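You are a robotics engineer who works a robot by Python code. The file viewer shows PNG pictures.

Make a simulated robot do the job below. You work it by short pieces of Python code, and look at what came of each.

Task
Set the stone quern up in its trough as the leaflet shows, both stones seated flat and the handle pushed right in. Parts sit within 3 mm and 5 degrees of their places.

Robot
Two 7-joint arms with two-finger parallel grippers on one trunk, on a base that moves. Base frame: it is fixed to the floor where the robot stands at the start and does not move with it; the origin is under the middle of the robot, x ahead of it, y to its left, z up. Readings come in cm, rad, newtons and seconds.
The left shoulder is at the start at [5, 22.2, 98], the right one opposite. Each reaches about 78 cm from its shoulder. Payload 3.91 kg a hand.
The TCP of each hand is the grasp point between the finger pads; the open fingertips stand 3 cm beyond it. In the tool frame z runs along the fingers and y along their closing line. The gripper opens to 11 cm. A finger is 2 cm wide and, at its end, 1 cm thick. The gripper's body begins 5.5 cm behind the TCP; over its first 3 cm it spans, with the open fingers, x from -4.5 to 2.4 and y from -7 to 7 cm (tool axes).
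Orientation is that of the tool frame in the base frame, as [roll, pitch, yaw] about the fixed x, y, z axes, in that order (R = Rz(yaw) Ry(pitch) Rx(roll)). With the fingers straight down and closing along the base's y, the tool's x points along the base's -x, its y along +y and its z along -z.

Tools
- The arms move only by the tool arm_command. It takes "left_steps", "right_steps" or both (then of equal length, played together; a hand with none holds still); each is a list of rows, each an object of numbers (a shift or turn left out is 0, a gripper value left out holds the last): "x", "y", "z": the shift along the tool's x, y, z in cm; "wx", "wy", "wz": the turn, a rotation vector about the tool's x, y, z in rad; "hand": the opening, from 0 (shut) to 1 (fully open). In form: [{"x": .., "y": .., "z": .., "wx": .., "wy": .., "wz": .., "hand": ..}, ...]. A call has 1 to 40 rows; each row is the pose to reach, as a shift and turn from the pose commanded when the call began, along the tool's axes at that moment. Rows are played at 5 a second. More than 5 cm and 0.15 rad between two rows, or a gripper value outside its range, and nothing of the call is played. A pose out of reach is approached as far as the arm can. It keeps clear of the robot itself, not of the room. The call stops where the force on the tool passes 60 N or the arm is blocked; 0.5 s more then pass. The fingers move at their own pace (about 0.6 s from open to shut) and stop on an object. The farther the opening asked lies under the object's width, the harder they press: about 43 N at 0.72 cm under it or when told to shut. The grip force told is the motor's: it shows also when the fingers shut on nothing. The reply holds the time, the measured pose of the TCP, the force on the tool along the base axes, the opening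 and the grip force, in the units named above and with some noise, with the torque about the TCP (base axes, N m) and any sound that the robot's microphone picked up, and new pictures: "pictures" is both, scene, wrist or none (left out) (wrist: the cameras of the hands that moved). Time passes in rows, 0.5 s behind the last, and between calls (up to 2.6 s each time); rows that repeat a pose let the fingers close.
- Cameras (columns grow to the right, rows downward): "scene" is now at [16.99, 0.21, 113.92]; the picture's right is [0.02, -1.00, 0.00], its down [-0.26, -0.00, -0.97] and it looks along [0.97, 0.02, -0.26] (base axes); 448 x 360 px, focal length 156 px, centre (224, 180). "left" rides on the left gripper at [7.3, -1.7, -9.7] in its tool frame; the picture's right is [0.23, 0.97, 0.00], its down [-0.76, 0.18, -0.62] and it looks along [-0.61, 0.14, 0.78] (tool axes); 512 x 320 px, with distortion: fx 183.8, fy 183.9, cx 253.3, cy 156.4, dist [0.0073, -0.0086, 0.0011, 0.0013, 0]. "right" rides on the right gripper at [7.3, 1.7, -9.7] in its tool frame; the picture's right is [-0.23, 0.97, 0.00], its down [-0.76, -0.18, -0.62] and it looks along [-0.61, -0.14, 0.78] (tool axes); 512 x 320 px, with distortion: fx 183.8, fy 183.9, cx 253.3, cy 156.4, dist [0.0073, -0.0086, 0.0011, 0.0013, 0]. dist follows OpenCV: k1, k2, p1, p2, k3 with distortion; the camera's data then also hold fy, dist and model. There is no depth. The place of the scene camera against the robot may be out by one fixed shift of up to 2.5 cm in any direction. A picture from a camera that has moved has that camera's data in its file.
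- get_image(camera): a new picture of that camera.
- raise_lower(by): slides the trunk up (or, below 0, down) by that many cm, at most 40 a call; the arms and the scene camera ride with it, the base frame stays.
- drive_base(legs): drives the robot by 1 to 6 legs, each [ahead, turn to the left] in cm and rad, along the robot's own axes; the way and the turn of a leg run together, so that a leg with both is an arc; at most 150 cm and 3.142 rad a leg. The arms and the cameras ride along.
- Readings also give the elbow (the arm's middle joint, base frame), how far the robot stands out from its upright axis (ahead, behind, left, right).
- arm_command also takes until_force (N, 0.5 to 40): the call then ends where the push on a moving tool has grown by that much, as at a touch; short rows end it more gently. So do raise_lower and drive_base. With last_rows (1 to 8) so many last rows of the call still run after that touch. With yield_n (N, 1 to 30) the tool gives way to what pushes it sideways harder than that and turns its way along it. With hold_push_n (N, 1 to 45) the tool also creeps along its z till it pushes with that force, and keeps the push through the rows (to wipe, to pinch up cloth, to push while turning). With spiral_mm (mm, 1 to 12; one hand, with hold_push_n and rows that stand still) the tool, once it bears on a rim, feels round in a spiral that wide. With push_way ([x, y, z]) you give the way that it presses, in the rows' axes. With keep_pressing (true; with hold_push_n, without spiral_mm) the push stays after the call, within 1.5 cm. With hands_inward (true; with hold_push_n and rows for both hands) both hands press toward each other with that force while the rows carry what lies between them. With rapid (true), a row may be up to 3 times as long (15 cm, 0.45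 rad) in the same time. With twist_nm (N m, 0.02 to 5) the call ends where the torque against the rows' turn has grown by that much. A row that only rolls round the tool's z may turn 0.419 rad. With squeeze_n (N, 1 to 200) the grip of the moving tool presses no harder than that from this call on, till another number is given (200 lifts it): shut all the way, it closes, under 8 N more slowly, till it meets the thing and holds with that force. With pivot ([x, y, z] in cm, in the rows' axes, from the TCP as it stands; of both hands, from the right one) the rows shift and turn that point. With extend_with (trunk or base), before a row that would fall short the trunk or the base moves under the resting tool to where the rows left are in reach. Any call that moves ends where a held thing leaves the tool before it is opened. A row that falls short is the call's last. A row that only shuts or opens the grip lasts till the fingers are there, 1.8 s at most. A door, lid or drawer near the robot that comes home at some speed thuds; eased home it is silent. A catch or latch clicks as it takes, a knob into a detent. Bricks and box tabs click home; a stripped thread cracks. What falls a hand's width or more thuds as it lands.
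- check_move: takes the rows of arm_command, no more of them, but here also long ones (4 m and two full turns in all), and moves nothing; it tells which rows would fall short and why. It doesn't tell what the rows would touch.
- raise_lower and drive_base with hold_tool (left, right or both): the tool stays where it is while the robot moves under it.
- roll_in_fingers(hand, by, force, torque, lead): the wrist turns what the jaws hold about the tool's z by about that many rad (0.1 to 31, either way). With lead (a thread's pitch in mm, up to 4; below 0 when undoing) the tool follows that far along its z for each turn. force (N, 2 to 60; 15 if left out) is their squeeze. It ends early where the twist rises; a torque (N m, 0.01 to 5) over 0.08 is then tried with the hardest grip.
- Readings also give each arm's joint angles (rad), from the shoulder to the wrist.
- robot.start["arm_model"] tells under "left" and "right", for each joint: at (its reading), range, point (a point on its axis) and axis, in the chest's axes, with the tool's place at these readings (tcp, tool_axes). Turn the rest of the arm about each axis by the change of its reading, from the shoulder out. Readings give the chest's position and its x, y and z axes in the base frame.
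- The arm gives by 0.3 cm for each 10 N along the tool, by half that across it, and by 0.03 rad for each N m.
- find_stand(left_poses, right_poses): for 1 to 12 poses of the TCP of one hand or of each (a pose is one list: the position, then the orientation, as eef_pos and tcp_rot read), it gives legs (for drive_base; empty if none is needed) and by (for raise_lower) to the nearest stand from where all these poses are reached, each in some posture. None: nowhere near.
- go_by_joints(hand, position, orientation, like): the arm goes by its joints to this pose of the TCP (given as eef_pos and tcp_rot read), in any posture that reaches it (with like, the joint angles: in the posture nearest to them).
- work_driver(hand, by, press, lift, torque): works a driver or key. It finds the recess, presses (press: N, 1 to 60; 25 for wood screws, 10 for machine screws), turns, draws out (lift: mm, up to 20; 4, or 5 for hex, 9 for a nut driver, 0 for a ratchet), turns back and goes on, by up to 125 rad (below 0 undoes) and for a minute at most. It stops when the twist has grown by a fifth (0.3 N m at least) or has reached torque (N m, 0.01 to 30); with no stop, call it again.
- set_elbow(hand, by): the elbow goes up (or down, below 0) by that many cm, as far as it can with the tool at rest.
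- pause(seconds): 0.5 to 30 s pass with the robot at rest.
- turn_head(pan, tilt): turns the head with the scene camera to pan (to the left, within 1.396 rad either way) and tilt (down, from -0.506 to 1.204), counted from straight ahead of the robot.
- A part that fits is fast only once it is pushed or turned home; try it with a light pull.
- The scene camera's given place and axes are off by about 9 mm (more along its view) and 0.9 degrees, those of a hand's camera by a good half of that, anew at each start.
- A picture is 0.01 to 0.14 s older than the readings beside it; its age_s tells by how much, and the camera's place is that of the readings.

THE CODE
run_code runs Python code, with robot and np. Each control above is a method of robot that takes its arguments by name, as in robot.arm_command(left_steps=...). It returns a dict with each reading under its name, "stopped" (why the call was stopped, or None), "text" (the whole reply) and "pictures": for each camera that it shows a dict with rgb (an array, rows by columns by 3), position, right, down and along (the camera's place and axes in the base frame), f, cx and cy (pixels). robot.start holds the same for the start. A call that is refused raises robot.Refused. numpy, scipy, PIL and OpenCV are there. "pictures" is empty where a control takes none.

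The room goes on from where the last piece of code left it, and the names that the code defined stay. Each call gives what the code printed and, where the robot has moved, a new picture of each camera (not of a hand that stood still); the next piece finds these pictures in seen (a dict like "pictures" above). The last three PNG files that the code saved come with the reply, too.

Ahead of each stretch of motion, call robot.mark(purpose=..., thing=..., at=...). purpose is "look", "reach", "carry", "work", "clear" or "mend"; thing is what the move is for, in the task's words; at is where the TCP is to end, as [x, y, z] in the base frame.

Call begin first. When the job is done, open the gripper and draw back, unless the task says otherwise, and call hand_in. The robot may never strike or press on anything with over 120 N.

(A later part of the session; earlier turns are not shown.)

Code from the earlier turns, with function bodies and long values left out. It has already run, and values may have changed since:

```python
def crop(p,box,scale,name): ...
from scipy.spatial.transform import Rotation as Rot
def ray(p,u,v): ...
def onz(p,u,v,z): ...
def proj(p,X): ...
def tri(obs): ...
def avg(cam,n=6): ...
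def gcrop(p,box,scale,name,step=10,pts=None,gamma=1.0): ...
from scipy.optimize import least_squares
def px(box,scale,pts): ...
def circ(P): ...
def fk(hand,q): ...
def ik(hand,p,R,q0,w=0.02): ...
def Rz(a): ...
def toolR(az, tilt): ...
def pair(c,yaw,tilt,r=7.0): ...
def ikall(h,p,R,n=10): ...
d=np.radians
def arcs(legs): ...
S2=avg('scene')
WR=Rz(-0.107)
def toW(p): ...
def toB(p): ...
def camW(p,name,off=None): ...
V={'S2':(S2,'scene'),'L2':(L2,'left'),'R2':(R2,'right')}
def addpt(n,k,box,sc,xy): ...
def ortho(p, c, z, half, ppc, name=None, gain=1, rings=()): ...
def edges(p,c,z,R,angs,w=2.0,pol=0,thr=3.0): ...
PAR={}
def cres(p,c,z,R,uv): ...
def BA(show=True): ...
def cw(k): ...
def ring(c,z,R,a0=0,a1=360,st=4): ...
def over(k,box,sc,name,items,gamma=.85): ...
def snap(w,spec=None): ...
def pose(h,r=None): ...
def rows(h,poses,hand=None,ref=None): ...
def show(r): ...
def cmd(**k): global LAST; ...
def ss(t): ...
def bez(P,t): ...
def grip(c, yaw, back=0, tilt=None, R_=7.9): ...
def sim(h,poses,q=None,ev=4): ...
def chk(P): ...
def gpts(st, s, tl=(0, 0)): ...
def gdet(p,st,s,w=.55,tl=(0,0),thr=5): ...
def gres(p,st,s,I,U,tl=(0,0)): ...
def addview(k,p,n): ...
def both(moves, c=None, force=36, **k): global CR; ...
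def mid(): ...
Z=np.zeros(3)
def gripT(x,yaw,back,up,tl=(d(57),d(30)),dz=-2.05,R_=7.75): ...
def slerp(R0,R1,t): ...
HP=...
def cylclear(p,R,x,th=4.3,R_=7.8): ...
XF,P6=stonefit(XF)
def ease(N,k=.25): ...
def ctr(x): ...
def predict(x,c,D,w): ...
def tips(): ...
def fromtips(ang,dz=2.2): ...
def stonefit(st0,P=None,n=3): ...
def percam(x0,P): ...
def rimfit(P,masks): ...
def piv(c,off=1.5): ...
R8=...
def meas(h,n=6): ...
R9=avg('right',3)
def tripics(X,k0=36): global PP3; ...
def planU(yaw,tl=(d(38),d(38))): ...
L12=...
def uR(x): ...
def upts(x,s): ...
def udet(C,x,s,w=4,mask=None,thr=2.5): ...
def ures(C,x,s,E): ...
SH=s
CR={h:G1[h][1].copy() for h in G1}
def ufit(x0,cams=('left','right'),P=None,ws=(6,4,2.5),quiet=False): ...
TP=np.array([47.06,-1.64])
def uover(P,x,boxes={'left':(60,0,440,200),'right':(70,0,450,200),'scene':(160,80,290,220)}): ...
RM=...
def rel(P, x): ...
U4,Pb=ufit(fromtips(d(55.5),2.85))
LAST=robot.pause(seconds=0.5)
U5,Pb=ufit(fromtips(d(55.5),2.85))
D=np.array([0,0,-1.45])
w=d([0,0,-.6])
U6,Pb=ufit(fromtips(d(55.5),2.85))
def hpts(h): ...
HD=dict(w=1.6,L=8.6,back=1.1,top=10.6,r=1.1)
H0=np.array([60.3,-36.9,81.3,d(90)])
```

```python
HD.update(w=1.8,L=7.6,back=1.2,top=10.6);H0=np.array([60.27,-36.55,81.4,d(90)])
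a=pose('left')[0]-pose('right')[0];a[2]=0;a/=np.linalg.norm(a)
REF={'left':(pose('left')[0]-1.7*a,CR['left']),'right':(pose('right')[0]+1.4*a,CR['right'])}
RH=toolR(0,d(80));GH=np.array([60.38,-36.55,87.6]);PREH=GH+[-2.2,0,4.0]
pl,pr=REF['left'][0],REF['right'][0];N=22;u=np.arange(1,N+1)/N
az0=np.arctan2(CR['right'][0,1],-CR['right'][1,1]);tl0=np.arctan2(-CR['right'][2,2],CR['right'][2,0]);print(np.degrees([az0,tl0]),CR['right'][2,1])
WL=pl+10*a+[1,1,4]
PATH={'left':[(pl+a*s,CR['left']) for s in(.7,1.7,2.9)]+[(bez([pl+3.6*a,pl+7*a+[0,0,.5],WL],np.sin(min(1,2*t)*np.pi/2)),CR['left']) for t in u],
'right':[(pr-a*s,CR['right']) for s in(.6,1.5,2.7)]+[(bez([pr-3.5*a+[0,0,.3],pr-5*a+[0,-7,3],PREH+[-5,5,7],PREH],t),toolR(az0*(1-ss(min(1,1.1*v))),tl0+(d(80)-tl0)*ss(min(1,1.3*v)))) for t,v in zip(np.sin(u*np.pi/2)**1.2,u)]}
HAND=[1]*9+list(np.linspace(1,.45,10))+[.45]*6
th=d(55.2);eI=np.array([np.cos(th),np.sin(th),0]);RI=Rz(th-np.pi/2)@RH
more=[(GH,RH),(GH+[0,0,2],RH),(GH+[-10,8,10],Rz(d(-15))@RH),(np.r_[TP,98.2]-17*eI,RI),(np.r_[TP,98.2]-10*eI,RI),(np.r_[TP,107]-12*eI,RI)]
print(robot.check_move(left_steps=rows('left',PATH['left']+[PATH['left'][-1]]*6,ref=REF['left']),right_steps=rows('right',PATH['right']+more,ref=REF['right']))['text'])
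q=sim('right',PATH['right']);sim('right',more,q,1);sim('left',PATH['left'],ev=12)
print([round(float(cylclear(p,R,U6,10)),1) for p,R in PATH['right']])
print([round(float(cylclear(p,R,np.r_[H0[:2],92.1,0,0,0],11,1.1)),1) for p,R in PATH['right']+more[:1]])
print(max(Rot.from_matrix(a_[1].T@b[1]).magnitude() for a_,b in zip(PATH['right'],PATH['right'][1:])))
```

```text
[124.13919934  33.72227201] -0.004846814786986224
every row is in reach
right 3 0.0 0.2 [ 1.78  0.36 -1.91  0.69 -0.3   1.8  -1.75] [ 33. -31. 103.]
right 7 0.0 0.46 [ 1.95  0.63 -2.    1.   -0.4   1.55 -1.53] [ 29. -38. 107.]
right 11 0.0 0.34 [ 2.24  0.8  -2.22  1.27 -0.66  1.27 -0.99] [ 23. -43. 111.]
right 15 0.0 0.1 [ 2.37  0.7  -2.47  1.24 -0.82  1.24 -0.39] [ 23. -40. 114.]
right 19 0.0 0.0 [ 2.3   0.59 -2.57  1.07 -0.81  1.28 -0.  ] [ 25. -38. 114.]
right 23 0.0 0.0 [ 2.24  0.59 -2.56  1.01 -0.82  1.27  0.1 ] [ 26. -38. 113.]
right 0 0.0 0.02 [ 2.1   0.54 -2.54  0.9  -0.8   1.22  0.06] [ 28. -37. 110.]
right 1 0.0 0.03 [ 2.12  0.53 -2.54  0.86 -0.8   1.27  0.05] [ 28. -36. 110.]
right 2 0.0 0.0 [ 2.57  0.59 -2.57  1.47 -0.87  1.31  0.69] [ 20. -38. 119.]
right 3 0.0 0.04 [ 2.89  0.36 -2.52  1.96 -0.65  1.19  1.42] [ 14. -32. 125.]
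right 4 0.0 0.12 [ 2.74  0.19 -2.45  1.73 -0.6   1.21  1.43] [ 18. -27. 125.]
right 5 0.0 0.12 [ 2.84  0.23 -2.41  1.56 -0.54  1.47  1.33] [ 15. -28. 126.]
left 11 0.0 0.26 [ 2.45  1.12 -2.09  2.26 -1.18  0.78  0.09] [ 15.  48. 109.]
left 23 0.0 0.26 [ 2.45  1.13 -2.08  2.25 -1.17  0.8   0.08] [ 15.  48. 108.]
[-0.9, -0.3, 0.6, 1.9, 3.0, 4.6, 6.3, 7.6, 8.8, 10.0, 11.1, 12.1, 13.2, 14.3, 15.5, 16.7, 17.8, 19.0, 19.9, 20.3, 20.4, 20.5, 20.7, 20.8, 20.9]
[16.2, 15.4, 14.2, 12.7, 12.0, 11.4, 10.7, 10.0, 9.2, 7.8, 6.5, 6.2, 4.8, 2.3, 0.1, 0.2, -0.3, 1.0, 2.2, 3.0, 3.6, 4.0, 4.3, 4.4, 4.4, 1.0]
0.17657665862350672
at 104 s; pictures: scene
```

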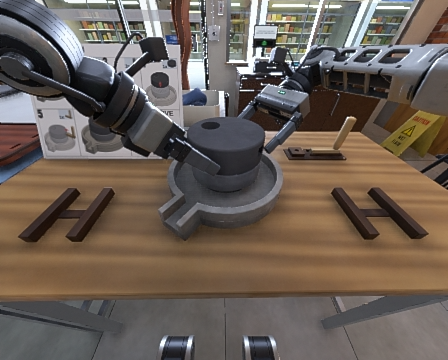

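```python
N=26;u=np.arange(1,N+1)/N;PREH=GH+[-5,0,3.0]
PATH={'left':[(pl+a*s,CR['left']) for s in(.7,1.7,2.9)]+[(bez([pl+3.6*a,pl+7*a+[0,0,.5],WL],np.sin(min(1,2.2*t)*np.pi/2)),CR['left']) for t in u],
'right':[(pr-a*s,CR['right']) for s in(.6,1.5,2.7)]+[(bez([pr-3.5*a+[0,0,.3],pr-4*a+[0,-8,3],PREH+[-4,4,5],PREH],t),toolR(az0*(1-g),tl0+(d(80)-tl0)*g)) for t,g in zip(np.sin(u*np.pi/2)**1.2,np.r_[ease(N-3),1,1,1])]}
HAND=[1]*8+list(np.linspace(1,.45,10))+[.45]*11
HP0=HP.copy();cl=[]
for (p,R),hw in zip(PATH['right'],HAND):
    HP=HP0.copy();HP[:88,1]-=np.sign(HP[:88,1])*5.5*(1-hw);cl.append((round(float(cylclear(p,R,U6,10)),1),round(float(cylclear(p,R,np.r_[H0[:2],92.1,0,0,0],11,1.1)),1)))
HP=HP0;print(cl)
t=robot.check_move(**{h+'_steps':rows(h,PATH[h],ref=REF[h]) for h in PATH})['text'];print(t)
if 'short' not in t and min(c[1] for c in cl)>2.0 and min(c[0] for c in cl[3:])>1:
    robot.mark(purpose="reach",thing="handle",at=list(toB(GH)))
    cmd(left_steps=rows('left',PATH['left'],ref=REF['left']),right_steps=rows('right',PATH['right'],HAND,ref=REF['right']));print(PREH)
    S14=avg('scene');L14=avg('left');R14=avg('right');addview('R14',R14,'right');addview('L14',L14,'left');V['S14']=(S14,'scene')
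    gcrop(R14,(100,0,360,180),5,'a.png',10,proj(cw('R14'),hpts(H0)),.8);gcrop(S14,(170,105,280,205),9,'b.png',10,gamma=.7)
```

```text
[(-0.9, 16.2), (-0.3, 15.4), (0.6, 14.2), (1.7, 12.8), (2.5, 12.2), (3.7, 11.6), (5.2, 10.9), (6.6, 10.0), (7.6, 9.1), (8.6, 8.1), (9.7, 6.7), (10.7, 5.4), (11.9, 4.9), (13.2, 5.1), (14.6, 5.4), (16.0, 4.5), (17.5, 3.9), (17.9, 3.0), (18.3, 2.3), (18.7, 2.2), (19.2, 2.6), (19.6, 2.8), (19.8, 3.0), (19.8, 3.1), (20.0, 3.1), (20.1, 3.1), (20.2, 3.1), (20.3, 3.1), (20.4, 3.1)]
every row is in reach
t 110.2 stopped: None
left [38.55 13.51 97.34] az -55.7 tilt 44.4 roll 0.0 F [ 0.5  0.6 -0.2] M [0.01 0.02 0.01] w 10.99 0.1 q [2.452, 1.145, -2.049, 2.248, -1.152, 0.834, 0.079]
right [ 55.   -35.8   90.78] az -0.2 tilt 79.8 roll -0.3 F [-0.9  0.3 -0.3] M [-0.04  0.01 -0.01] w 4.95 0.0 q [2.162, 0.813, -2.183, 1.248, -1.199, 1.382, 0.316]
chest [ 0.09 -0.06 97.82] ["left joints allow a turn about the tool's z of: [3.142, -3.142]", "right joints allow a turn about the tool's z of: [2.793, -3.316]"]
[ 55.38 -36.55  90.6 ]
at 110 s; pictures: scene, right, left, a.png, b.png
```

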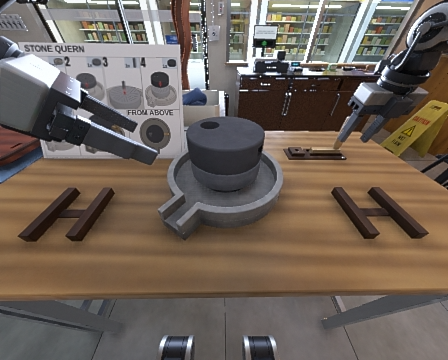

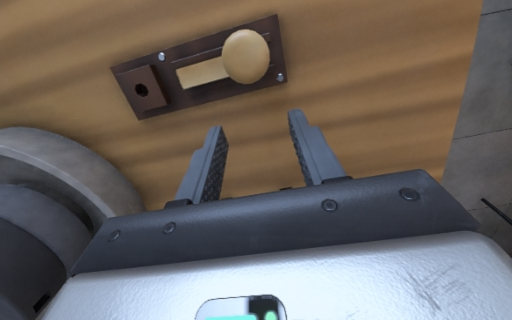

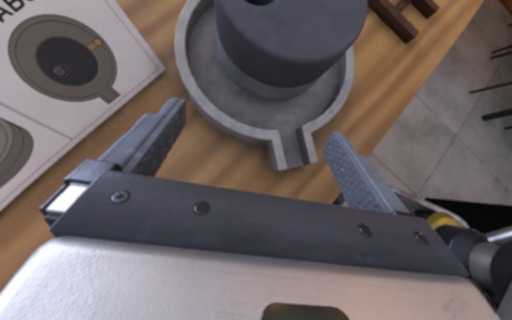

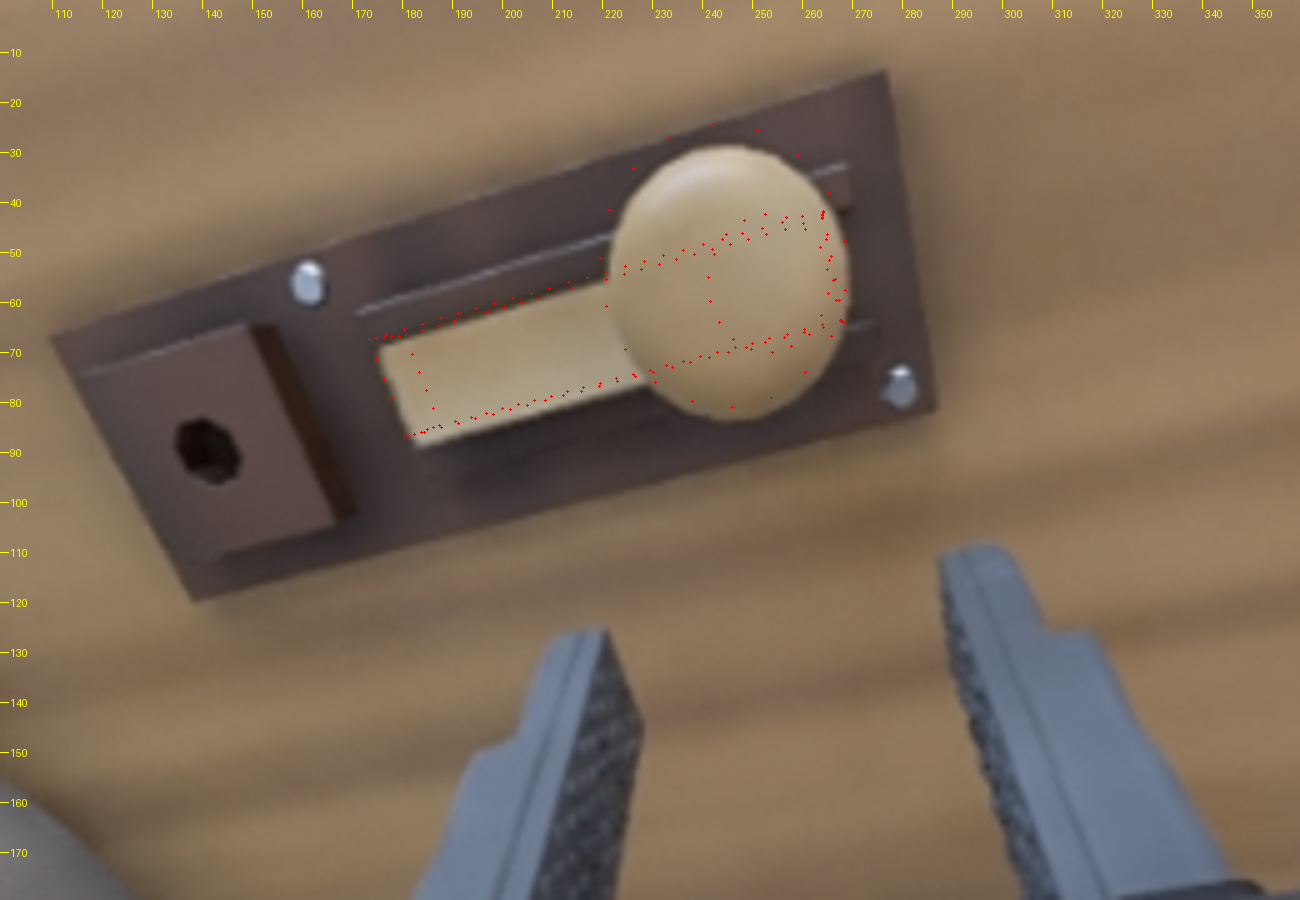

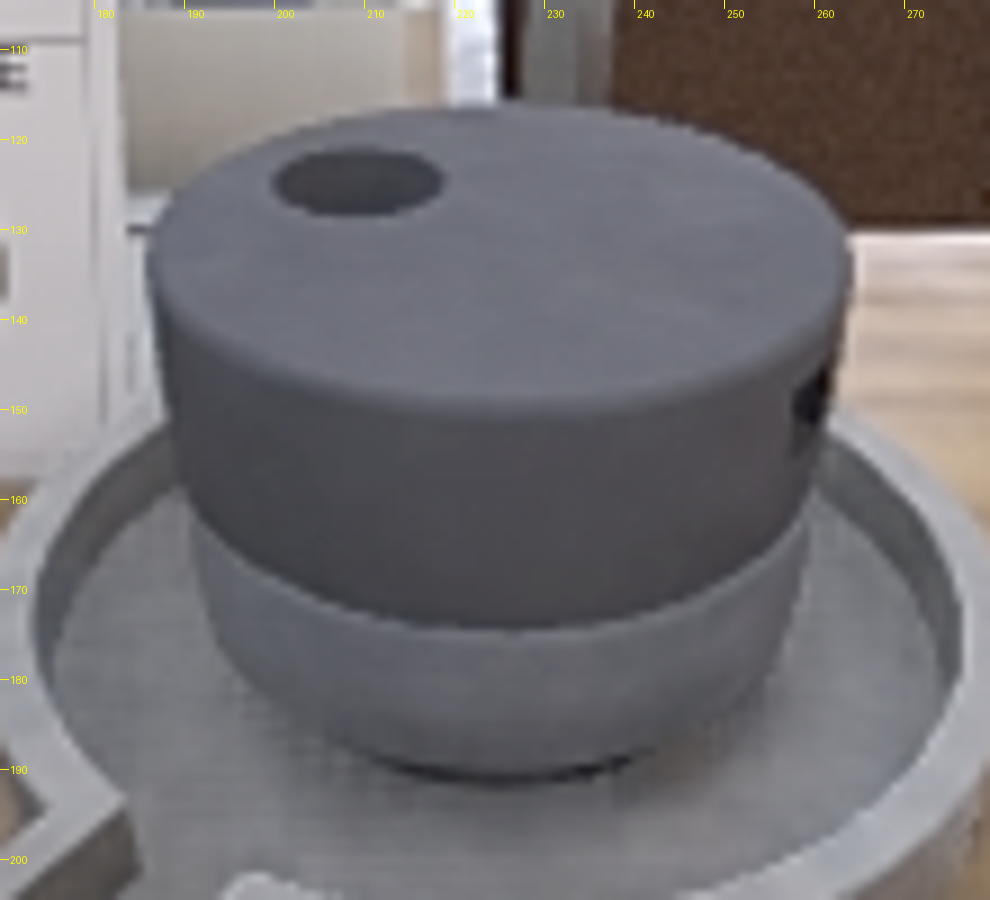

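```python
U7,_=ufit(np.r_[TP,94.0,d(55),0,0],('left','scene'),{'left':L14,'scene':S14},(3,2),True)
c14=cw('R14');B=(100,0)
print(circ([onz(c14,*q,91.6) for q in px(B,5,[(608,280),(650,180),(730,145),(810,180),(850,280),(820,380),(740,421),(650,380)])]))
print(np.array([onz(c14,*q,82.3) for q in px(B,5,[(378,349),(415,448),(608,282),(648,384)])]).round(2))
H0=np.array([60.18,-36.6,81.4,d(90)]);GH=np.array([60.29,-36.6,87.6])
p0,R0=pose('right')
cmd(right_steps=rows('right',[(bez([p0,[p0[0]+2.5,GH[1],p0[2]-.8],GH],t),slerp(R0,RH,t)) for t in ease(9)],np.linspace(.45,.36,9)));print(GH)
R15=avg('right',3);gcrop(R15,(140,50,340,200),6,'a.png',10,proj(camW(R15,'right'),hpts(H0)),.8)
```

```text
upper [46.93 -1.66 94.01] ang [54.82 -0.32 -0.02] med 0.47 [40, 101] [-0.   -0.05 -0.09  0.    0.28  0.09]
(array([ 60.14, -36.55]), np.float64(1.13), np.float64(0.01))
[[ 60.97 -29.05  82.3 ]
 [ 59.14 -29.01  82.3 ]
 [ 61.01 -33.7   82.3 ]
 [ 59.19 -33.92  82.3 ]]
t 112.5 stopped: None
left [38.55 13.51 97.35] az -55.8 tilt 44.4 roll 0.1 F [ 0.1  0.4 -0.3] M [0.01 0.   0.01] w 10.99 0.0 q [2.452, 1.145, -2.049, 2.248, -1.152, 0.834, 0.079]
right [ 60.34 -36.53  87.56] az -0.1 tilt 79.9 roll -0.4 F [-0.6  1.   0.5] M [ 0.   -0.03 -0.03] w 4.06 0.0 q [1.965, 0.646, -2.136, 0.881, -1.148, 1.36, 0.143]
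chest [ 0.08 -0.06 97.82] ["right joints allow a turn about the tool's z of: [2.967, -3.142]"]
[ 60.29 -36.6   87.6 ]
at 112 s; pictures: scene, right, a.png
```

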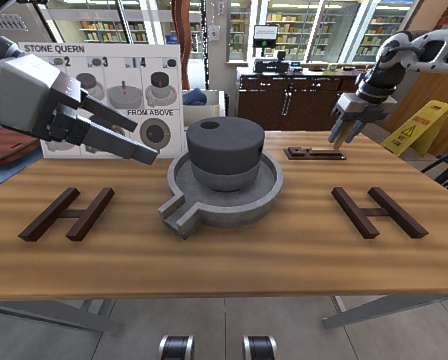

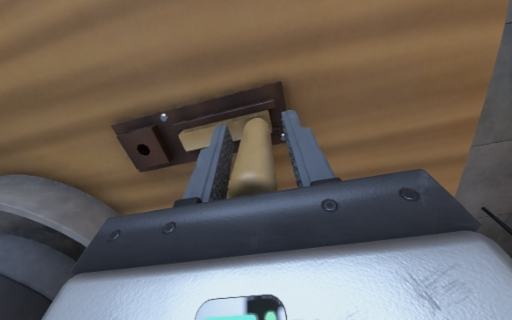

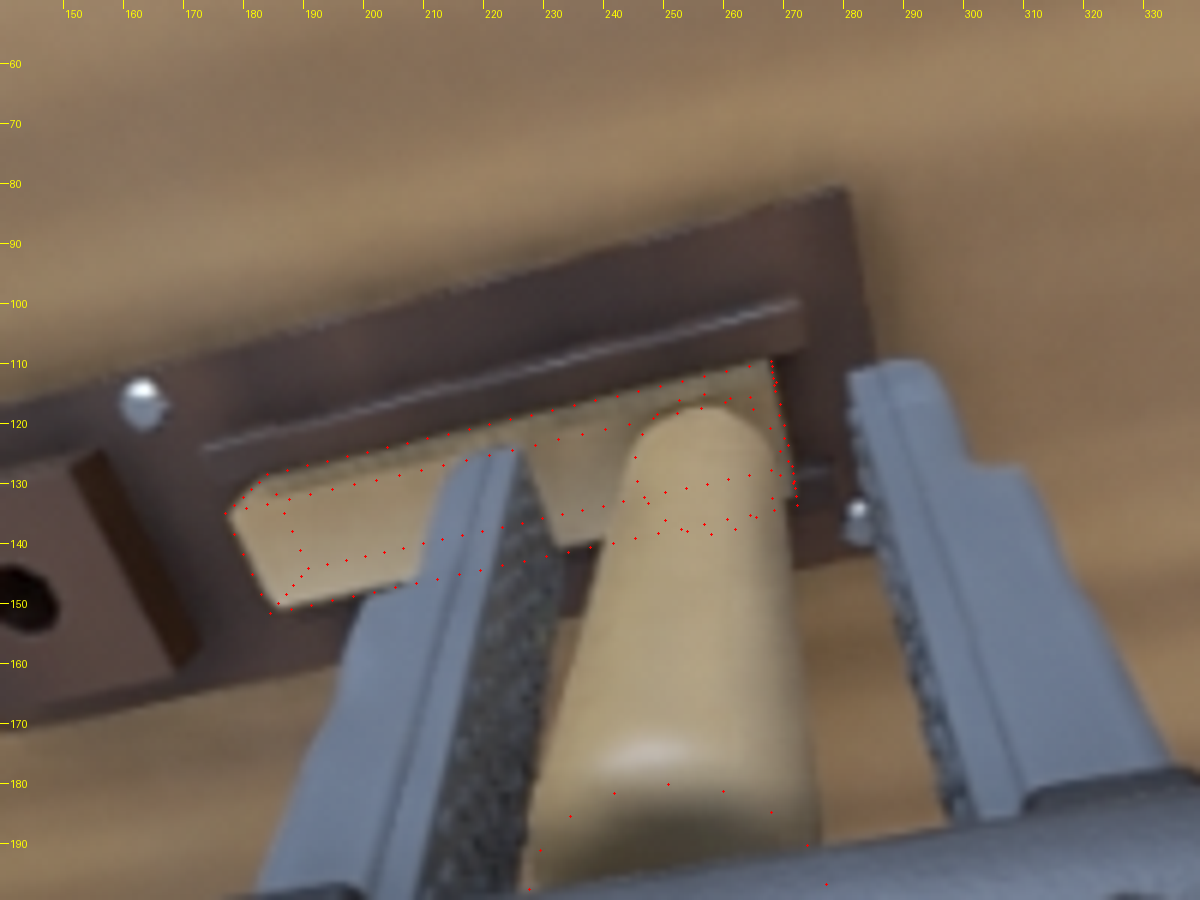

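```python
cmd(right_steps=[{'hand':0.0}]*2)
R16=avg('right',3);pg,Rg=pose('right')
HT=(Rg.T@(H0[:3]-pg),Rg.T@Rz(H0[3]));print('handle in tool',HT[0].round(2))
th=d(55.0);eI=np.array([np.cos(th),np.sin(th),0]);UC=np.array([47.02,-1.64,92.0])
RI=Rz(th)@HT[1].T;PI=UC-16.9*eI-RI@HT[0];N=16
P=[(pg+[0,0,z],Rg) for z in(.4,1.2,2.1)]+[(bez([pg+[0,0,2.1],pg+[-2,0,8],PI-5*eI+[4,-2,1],PI],t),slerp(Rg,RI,ss(v))) for t,v in zip(np.sin(np.arange(1,N+1)/N*np.pi/2)**1.25,np.arange(1,N+1)/N)]
def htip(p,R): return p+R@(HT[0]+HT[1]@[7.9,0,0])
print([(round(float(np.linalg.norm(htip(p,R)[:2]-TP)),1),round(float(htip(p,R)[2]-.9),1)) for p,R in P])
t=robot.check_move(right_steps=rows('right',P+[(PI+6*eI,RI)]))['text'];print(t)
if 'short' not in t and 1.7<LAST['right_gripper_width']<2.5:
    robot.mark(purpose="carry",thing="handle",at=list(toB(PI)))
    cmd(right_steps=rows('right',P));print(PI)
    R17=avg('right');S17=avg('scene')
    def spts(x,zc=-2.05,w=.95):
        return np.array([x[:3]+uR(x)@[-np.sqrt(SH[0]**2-y*y),y,zc+z] for y,z in [(a,b) for a in(-w,w) for b in np.linspace(-w,w,5)]+[(b,a) for a in(-w,w) for b in np.linspace(-w,w,5)]])
    UX=np.r_[UC[:2],94.05,th,0,0]
    def hnow():
        p,R=pose('right');return (hpts(np.zeros(4))@HT[1].T+HT[0])@R.T+p
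    gcrop(R17,(110,80,290,200),7,'a.png',10,proj(camW(R17,'right'),np.r_[spts(UX),hnow()]),.65)
    gcrop(S17,(240,115,340,190),12,'b.png',10,proj(camW(S17,'scene'),np.r_[spts(UX),hnow()]),.65)
```

```text
t 113.2 stopped: None
left [38.55 13.51 97.34] az -55.8 tilt 44.4 roll 0.1 F [ 0.3  0.  -0.4] M [-0.01 -0.   -0.01] w 10.99 0.1 q [2.452, 1.145, -2.049, 2.248, -1.152, 0.834, 0.079]
right [ 60.34 -36.54  87.55] az -0.1 tilt 79.9 roll -0.4 F [-0.4  0.5 -0.5] M [ 0.03 -0.03 -0.04] w 2.15 42.8 q [1.965, 0.646, -2.138, 0.881, -1.148, 1.36, 0.143]
chest [ 0.09 -0.05 97.82] ["right joints allow a turn about the tool's z of: [2.967, -3.142]"]
handle in tool [-1.23  0.1   6.03]
[(30.1, 80.9), (30.1, 81.7), (30.1, 82.6), (29.8, 83.5), (28.9, 84.8), (27.3, 86.0), (25.1, 87.2), (22.5, 88.3), (19.8, 89.2), (17.3, 90.0), (15.1, 90.5), (13.3, 90.9), (12.0, 91.2), (11.0, 91.3), (10.3, 91.3), (9.7, 91.2), (9.3, 91.2), (9.1, 91.1), (9.0, 91.1)]
every row is in reach
t 117.2 stopped: None
left [38.55 13.51 97.34] az -55.8 tilt 44.3 roll 0.0 F [0.2 0.3 0.5] M [-0.01  0.01  0.  ] w 10.99 0.1 q [2.45, 1.145, -2.049, 2.25, -1.152, 0.833, 0.079]
right [ 37.53 -15.58  98.02] az -34.7 tilt 79.6 roll -0.2 F [-0.4 -0.2 -1.1] M [0.01 0.   0.02] w 2.15 43.3 q [2.527, 0.641, -2.042, 1.958, -1.011, 1.506, 1.717]
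chest [ 0.09 -0.05 97.85] ["right joints allow a turn about the tool's z of: [1.571, -4.887]"]
[ 37.49222879 -15.52058202  98.15      ]
at 117 s; pictures: scene, right, a.png, b.png
```

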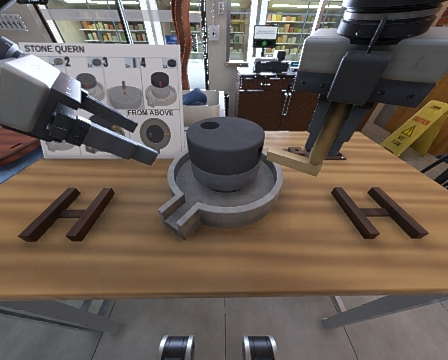

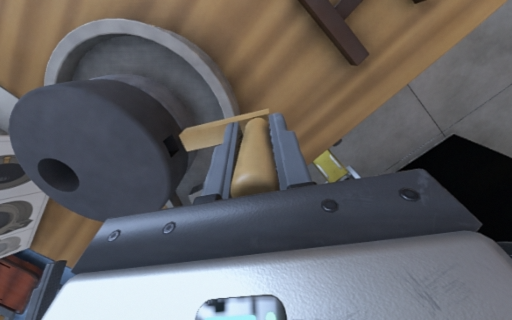

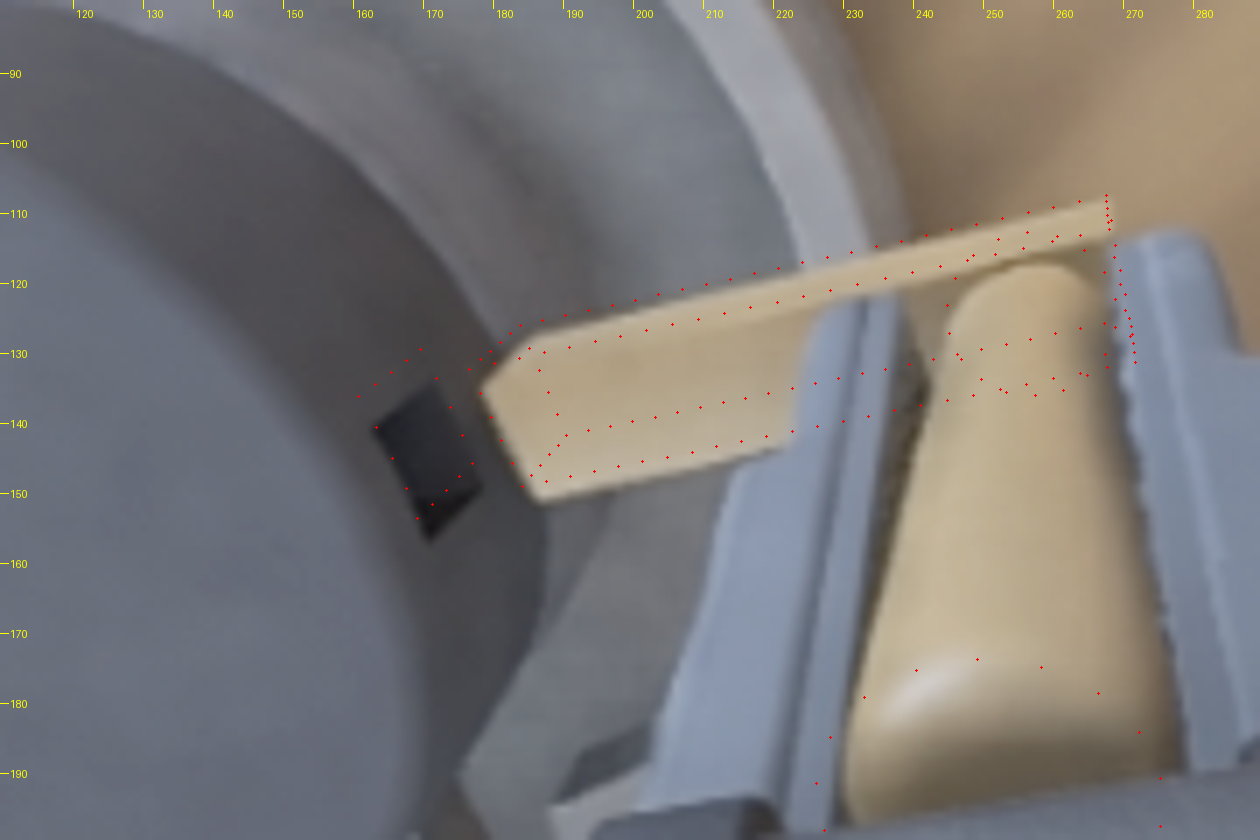

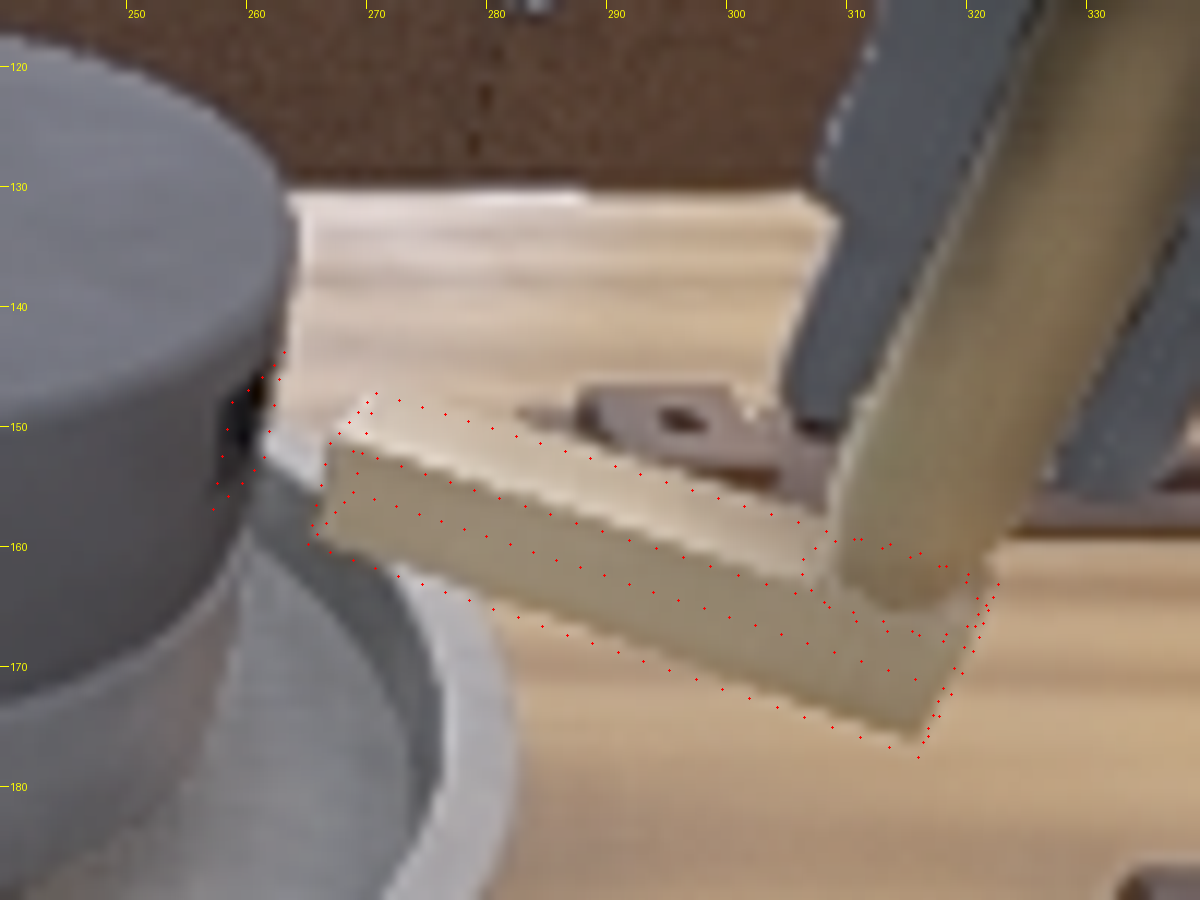

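```python
CRt=camW(R17,'right');CS=camW(S17,'scene');BR=(110,80);BS=(240,115);w=.9;L=7.6
hob=[(CRt,[[L,-w,w],[L,w,w],[L,-w,-w],[-1.2,-w,-w],[-1.2,-w,w]],px(BR,7,[(481,391),(538,504),(530,337),(1108,200),(1113,241)])),(CS,[[L,w,w],[L,w,-w],[L,-w,w],[-1.2,w,-w]],px(BS,12,[(332,442),(318,540),(378,392),(918,742)]))]
MR=lambda u,v:v<212-(u-100)*.15 and not(u>176 and 125<v<152)
ER=udet(CRt,UX,SH,4,MR);ES=udet(CS,UX,SH,2.5)
sR=px(BR,7,[(371,427),(429,543),(432,380),(483,488)]);sS=px(BS,12,[(275,362),(222,408),(211,500)])
def f(v):
    x=np.r_[v[:4],0,0];zc,sw=v[4:6];hp=v[6:9];Rh=Rz(v[9])@Rot.from_rotvec([v[10],v[11],0]).as_matrix();o=v[12:15]
    sc=lambda ab:np.array([x[:3]+uR(x)@[-np.sqrt(SH[0]**2-sw*sw),a*sw,zc+b*sw] for a,b in ab])
    return np.r_[ures(CRt,x,SH,ER)/.5,ures(CS,x+np.r_[o,0,0,0],SH,ES)/.5,(proj(CRt,sc([(-1,1),(1,1),(-1,-1),(1,-1)]))-sR).ravel()/.3,(proj(CS,sc([(-1,1),(1,1),(1,-1)])+o)-sS).ravel()/.7,
      (proj(CRt,np.array(hob[0][1])@Rh.T+hp)-hob[0][2]).ravel()/.3,(proj(CS,np.array(hob[1][1])@Rh.T+hp+o)-hob[1][2]).ravel()/.4,o/.2,v[10:12]/.012]
p,R=pose('right')
r=least_squares(f,np.r_[UX[:4],-2.05,.95,p+R@HT[0],th,0,0,0,0,0],loss='soft_l1');v=r.x
print('stone',v[:3].round(2),np.degrees(v[3]).round(2),'socket z,halfw',v[4:6].round(2),'handle',v[6:9].round(2),np.degrees(v[9:12]).round(2),'o',v[12:].round(2),np.abs(r.fun[-37:]).round(1))
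Rh=Rz(v[9])@Rot.from_rotvec([v[10],v[11],0]).as_matrix()
for s_ in(0,7.8): print(s_,(Rz(v[3]).T@(v[6:9]+Rh@[s_,0,0]-v[:3])-[0,0,v[4]]).round(2))
print('kin',(p+R@HT[0]).round(2))
```

```text
stone [46.68 -1.37 94.09] 55.09 socket z,halfw [-2.08  0.92] handle [ 37.26 -15.58  91.95] [56.64 -1.39  0.47] o [ 0.24 -0.04  0.01] [0.6 0.1 0.1 0.  0.4 0.5 1.1 0.2 0.5 0.7 0.2 0.4 1.1 1.1 0.3 0.6 1.1 0.1 0.4 2.7 1.5 0.3 0.9 1.4 0.8 0.3 2.2 0.8 1.2 0.4 1.  0.9 1.2 0.2 0.  2.  0.7]
0 [-17.05  -0.41  -0.07]
7.8 [-9.25 -0.2  -0.13]
kin [ 37.38 -15.58  91.87]
at 117 s; pictures: none, as the robot has not moved
```

```python
th=v[3];eI=np.array([np.cos(th),np.sin(th),0]);eL=np.array([-np.sin(th),np.cos(th),0])
p0,R0=pose('right');tip=htip(p0,R0);wv=d(-1.35)*np.array([0,0,1])+d(.5)*eI+d(-.3)*eL;sh=.2*eL+[0,0,.12]
def hp_(f,s):
    Rw=Rot.from_rotvec(wv*f).as_matrix();return (Rw@(p0-tip)+tip+sh*f+s*eI,Rw@R0)
P=[hp_(.5,.2),hp_(1,.5)]+[hp_(1,s) for s in np.r_[np.arange(.75,2.1,.25),np.arange(2.35,6.6,.35)]]
robot.mark(purpose="work",thing="handle",at=list(toB(hp_(1,5.3)[0])))
cmd(right_steps=rows('right',P),until_force=9)
def rep(): print('advance',((pose('right')[0]-p0)@eI).round(2),'F along/lat/z',(Rz(th).T@WR.T@LAST['right_contact_force']).round(1),'M',(Rz(th).T@WR.T@LAST['right_ft_torque']).round(2))
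rep()
R18=avg('right',4);S18=avg('scene',4)
gcrop(R18,(130,70,310,200),6,'a.png',10,None,.65);gcrop(S18,(220,110,320,190),10,'b.png',10,None,.65)
```

```text
t 119.8 stopped: stopped in row 10 (right hand): the force on the tool changed by as much as was asked; the commanded pose now lies on the row's line, as far along as the tool got
left [38.53 13.5  97.35] az -55.8 tilt 44.3 roll 0.0 F [0.6 0.2 0.5] M [-0.02  0.02 -0.03] w 10.99 0.0 q [2.45, 1.145, -2.049, 2.25, -1.152, 0.833, 0.079]
right [ 38.21 -13.83  98.07] az -36.4 tilt 80.0 roll 0.1 F [-1.4 -3.3  0.5] M [-0.1   0.11  0.04] w 2.15 43.0 q [2.501, 0.574, -2.03, 1.899, -0.991, 1.504, 1.751]
chest [ 0.07 -0.06 97.85] ["right joints allow a turn about the tool's z of: [1.571, -4.887]", "stopped in row 10 (right hand): the force on the tool changed by as much as was asked; the commanded pose now lies on the row's line, as far along as the tool got"]
advance 1.82 F along/lat/z [-3.5 -0.8  0.5] M [0.03 0.15 0.04]
at 120 s; pictures: scene, right, a.png, b.png
```

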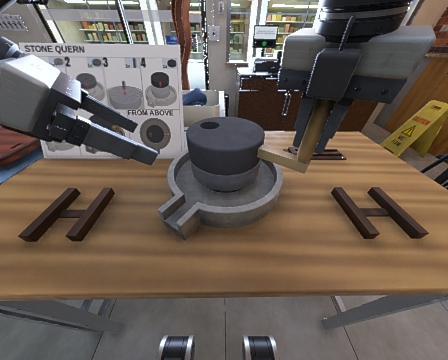

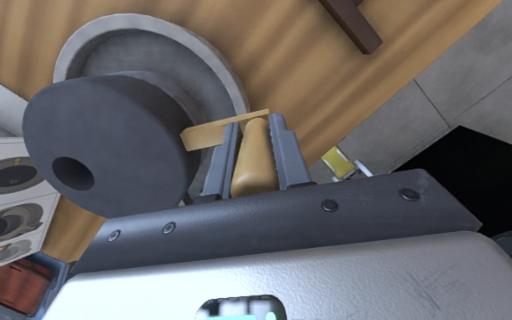

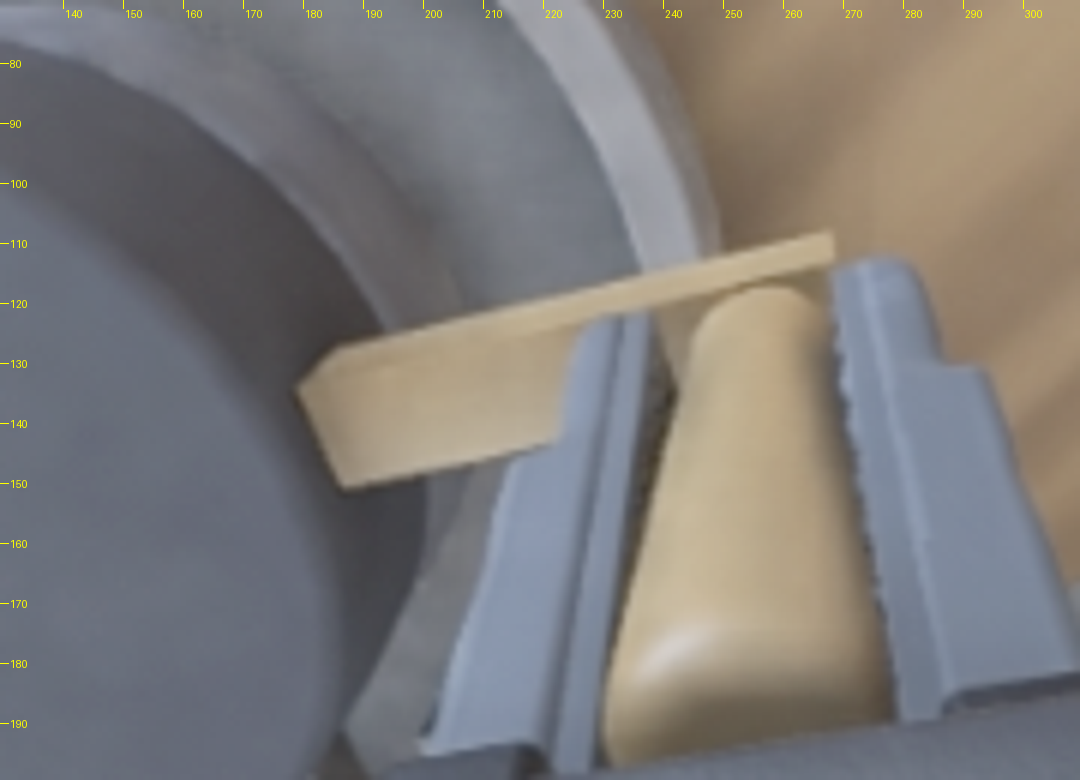

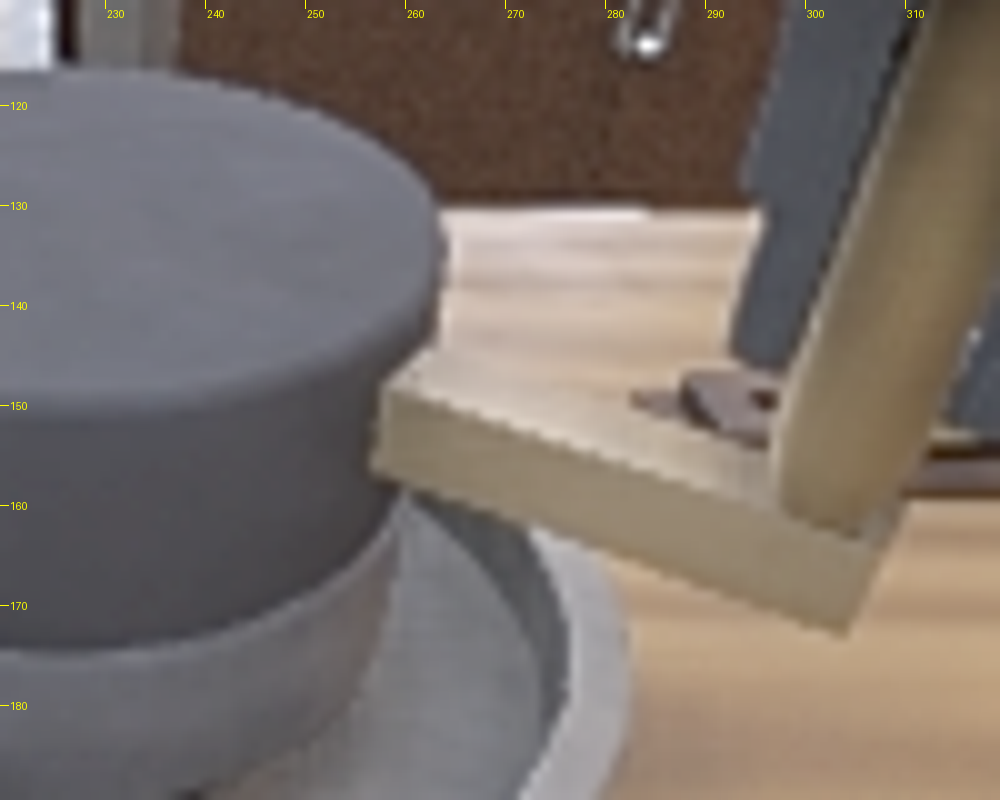

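```python
p1,R1=pose('right')
P=[(p1+s*eI,Rot.from_rotvec(d(-1.1)*min(1,s/.7)*eL).as_matrix()@R1) for s in np.arange(.25,2.1,.25)]
cmd(right_steps=rows('right',P),until_force=18);rep()
R18=avg('right',4);S18=avg('scene',4)
gcrop(R18,(130,70,310,200),6,'a.png',10,None,.65);gcrop(S18,(220,110,320,190),10,'b.png',10,None,.65)
```

```text
t 121.8 stopped: None
left [38.56 13.52 97.35] az -55.7 tilt 44.4 roll 0.1 F [-0.4  1.1 -0.8] M [ 0.   -0.01  0.  ] w 10.99 0.1 q [2.45, 1.145, -2.049, 2.248, -1.152, 0.833, 0.079]
right [ 39.39 -12.16  98.06] az -36.3 tilt 80.2 roll -1.3 F [-0.5 -0.4 -0.9] M [-0.09  0.06 -0.01] w 2.15 43.5 q [2.473, 0.527, -2.016, 1.852, -0.997, 1.475, 1.759]
chest [ 0.09 -0.05 97.85] ["right joints allow a turn about the tool's z of: [1.571, -4.887]"]
advance 3.87 F along/lat/z [-0.6  0.2 -0.9] M [ 0.    0.11 -0.01]
at 122 s; pictures: scene, right, a.png, b.png
```

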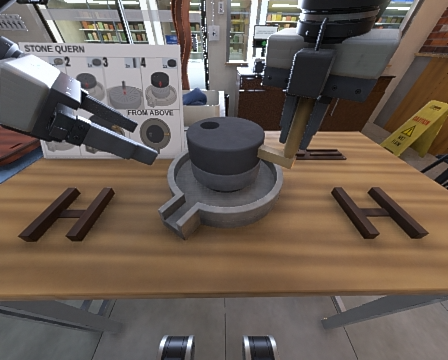

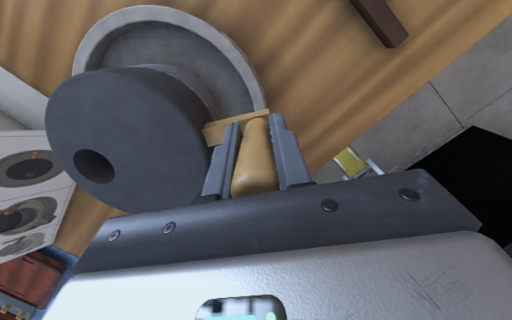

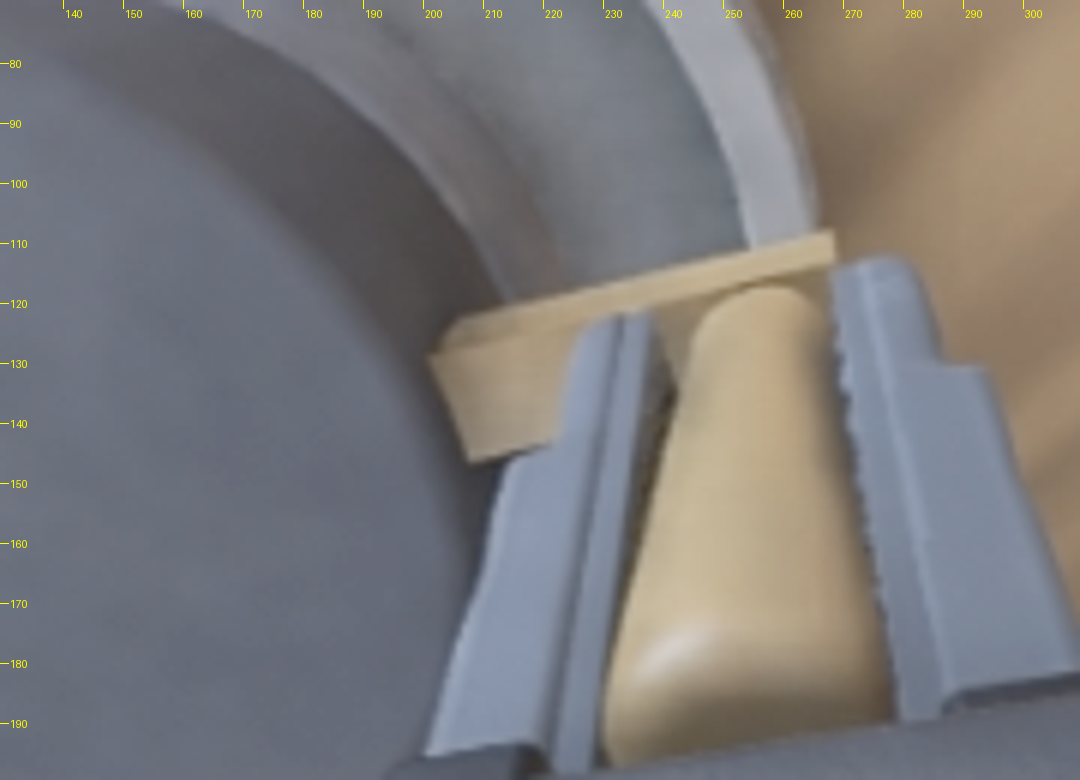

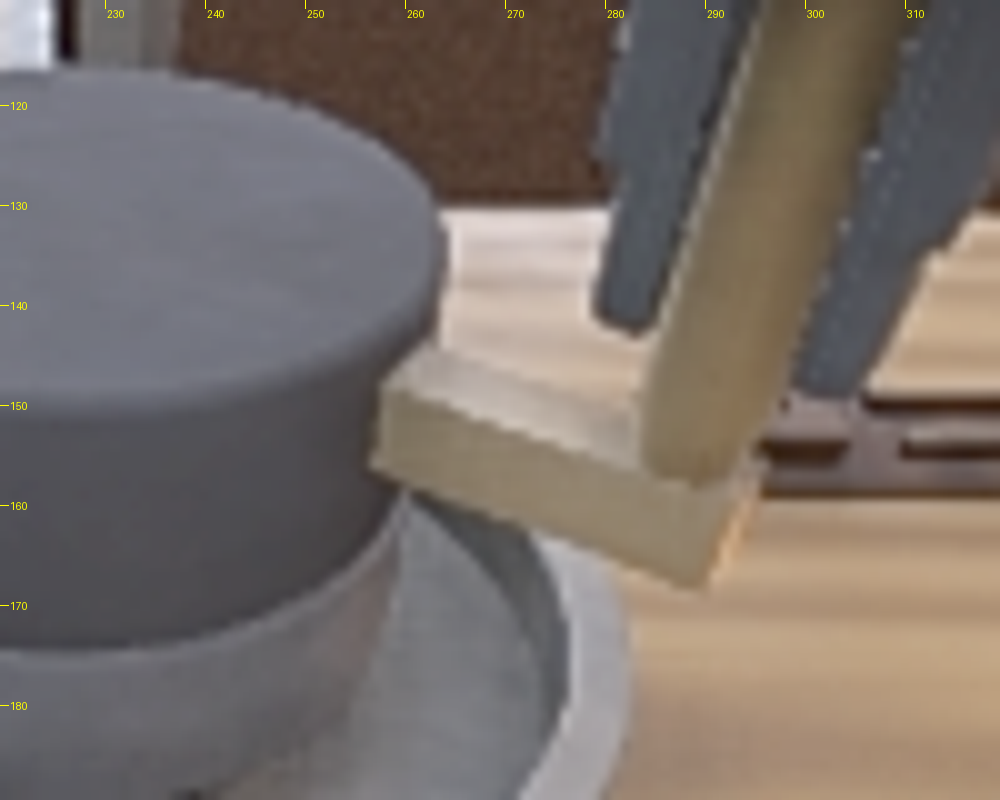

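```python
p1,R1=pose('right')
P=[(p1+s*eI-[0,0,.04],R1) for s in np.arange(.2,2.5,.2)]
cmd(right_steps=rows('right',P),until_force=22);rep()
R18=avg('right',4);S18=avg('scene',4)
gcrop(R18,(130,70,310,200),6,'a.png',10,None,.65);gcrop(S18,(150,100,320,245),6,'b.png',10,proj(camW(S18,'scene'),ring(PAR['T'],*PAR['rim_o'])),.65)
gcrop(P6['right'],(365,0,512,130),8,'c.png',10,None,.8)
```

```text
t 124.5 stopped: None
left [38.36 13.39 97.45] az -55.7 tilt 44.4 roll -0.0 F [ 0.4 -0.9  0.9] M [ 0.03  0.01 -0.01] w 10.99 0.0 q [2.45, 1.145, -2.051, 2.25, -1.152, 0.833, 0.079]
right [ 40.42 -10.7   98.02] az -36.4 tilt 80.1 roll -0.1 F [ -8.9 -13.3   4.2] M [-0.51  0.36  0.04] w 2.15 42.7 q [2.44, 0.452, -2.005, 1.768, -0.988, 1.494, 1.747]
chest [-0.13 -0.16 97.98] ["right joints allow a turn about the tool's z of: [1.571, -4.887]"]
advance 5.66 F along/lat/z [-16.   -0.3   4.2] M [0.   0.62 0.04]
at 125 s; pictures: scene, right, a.png, b.png, c.png
```

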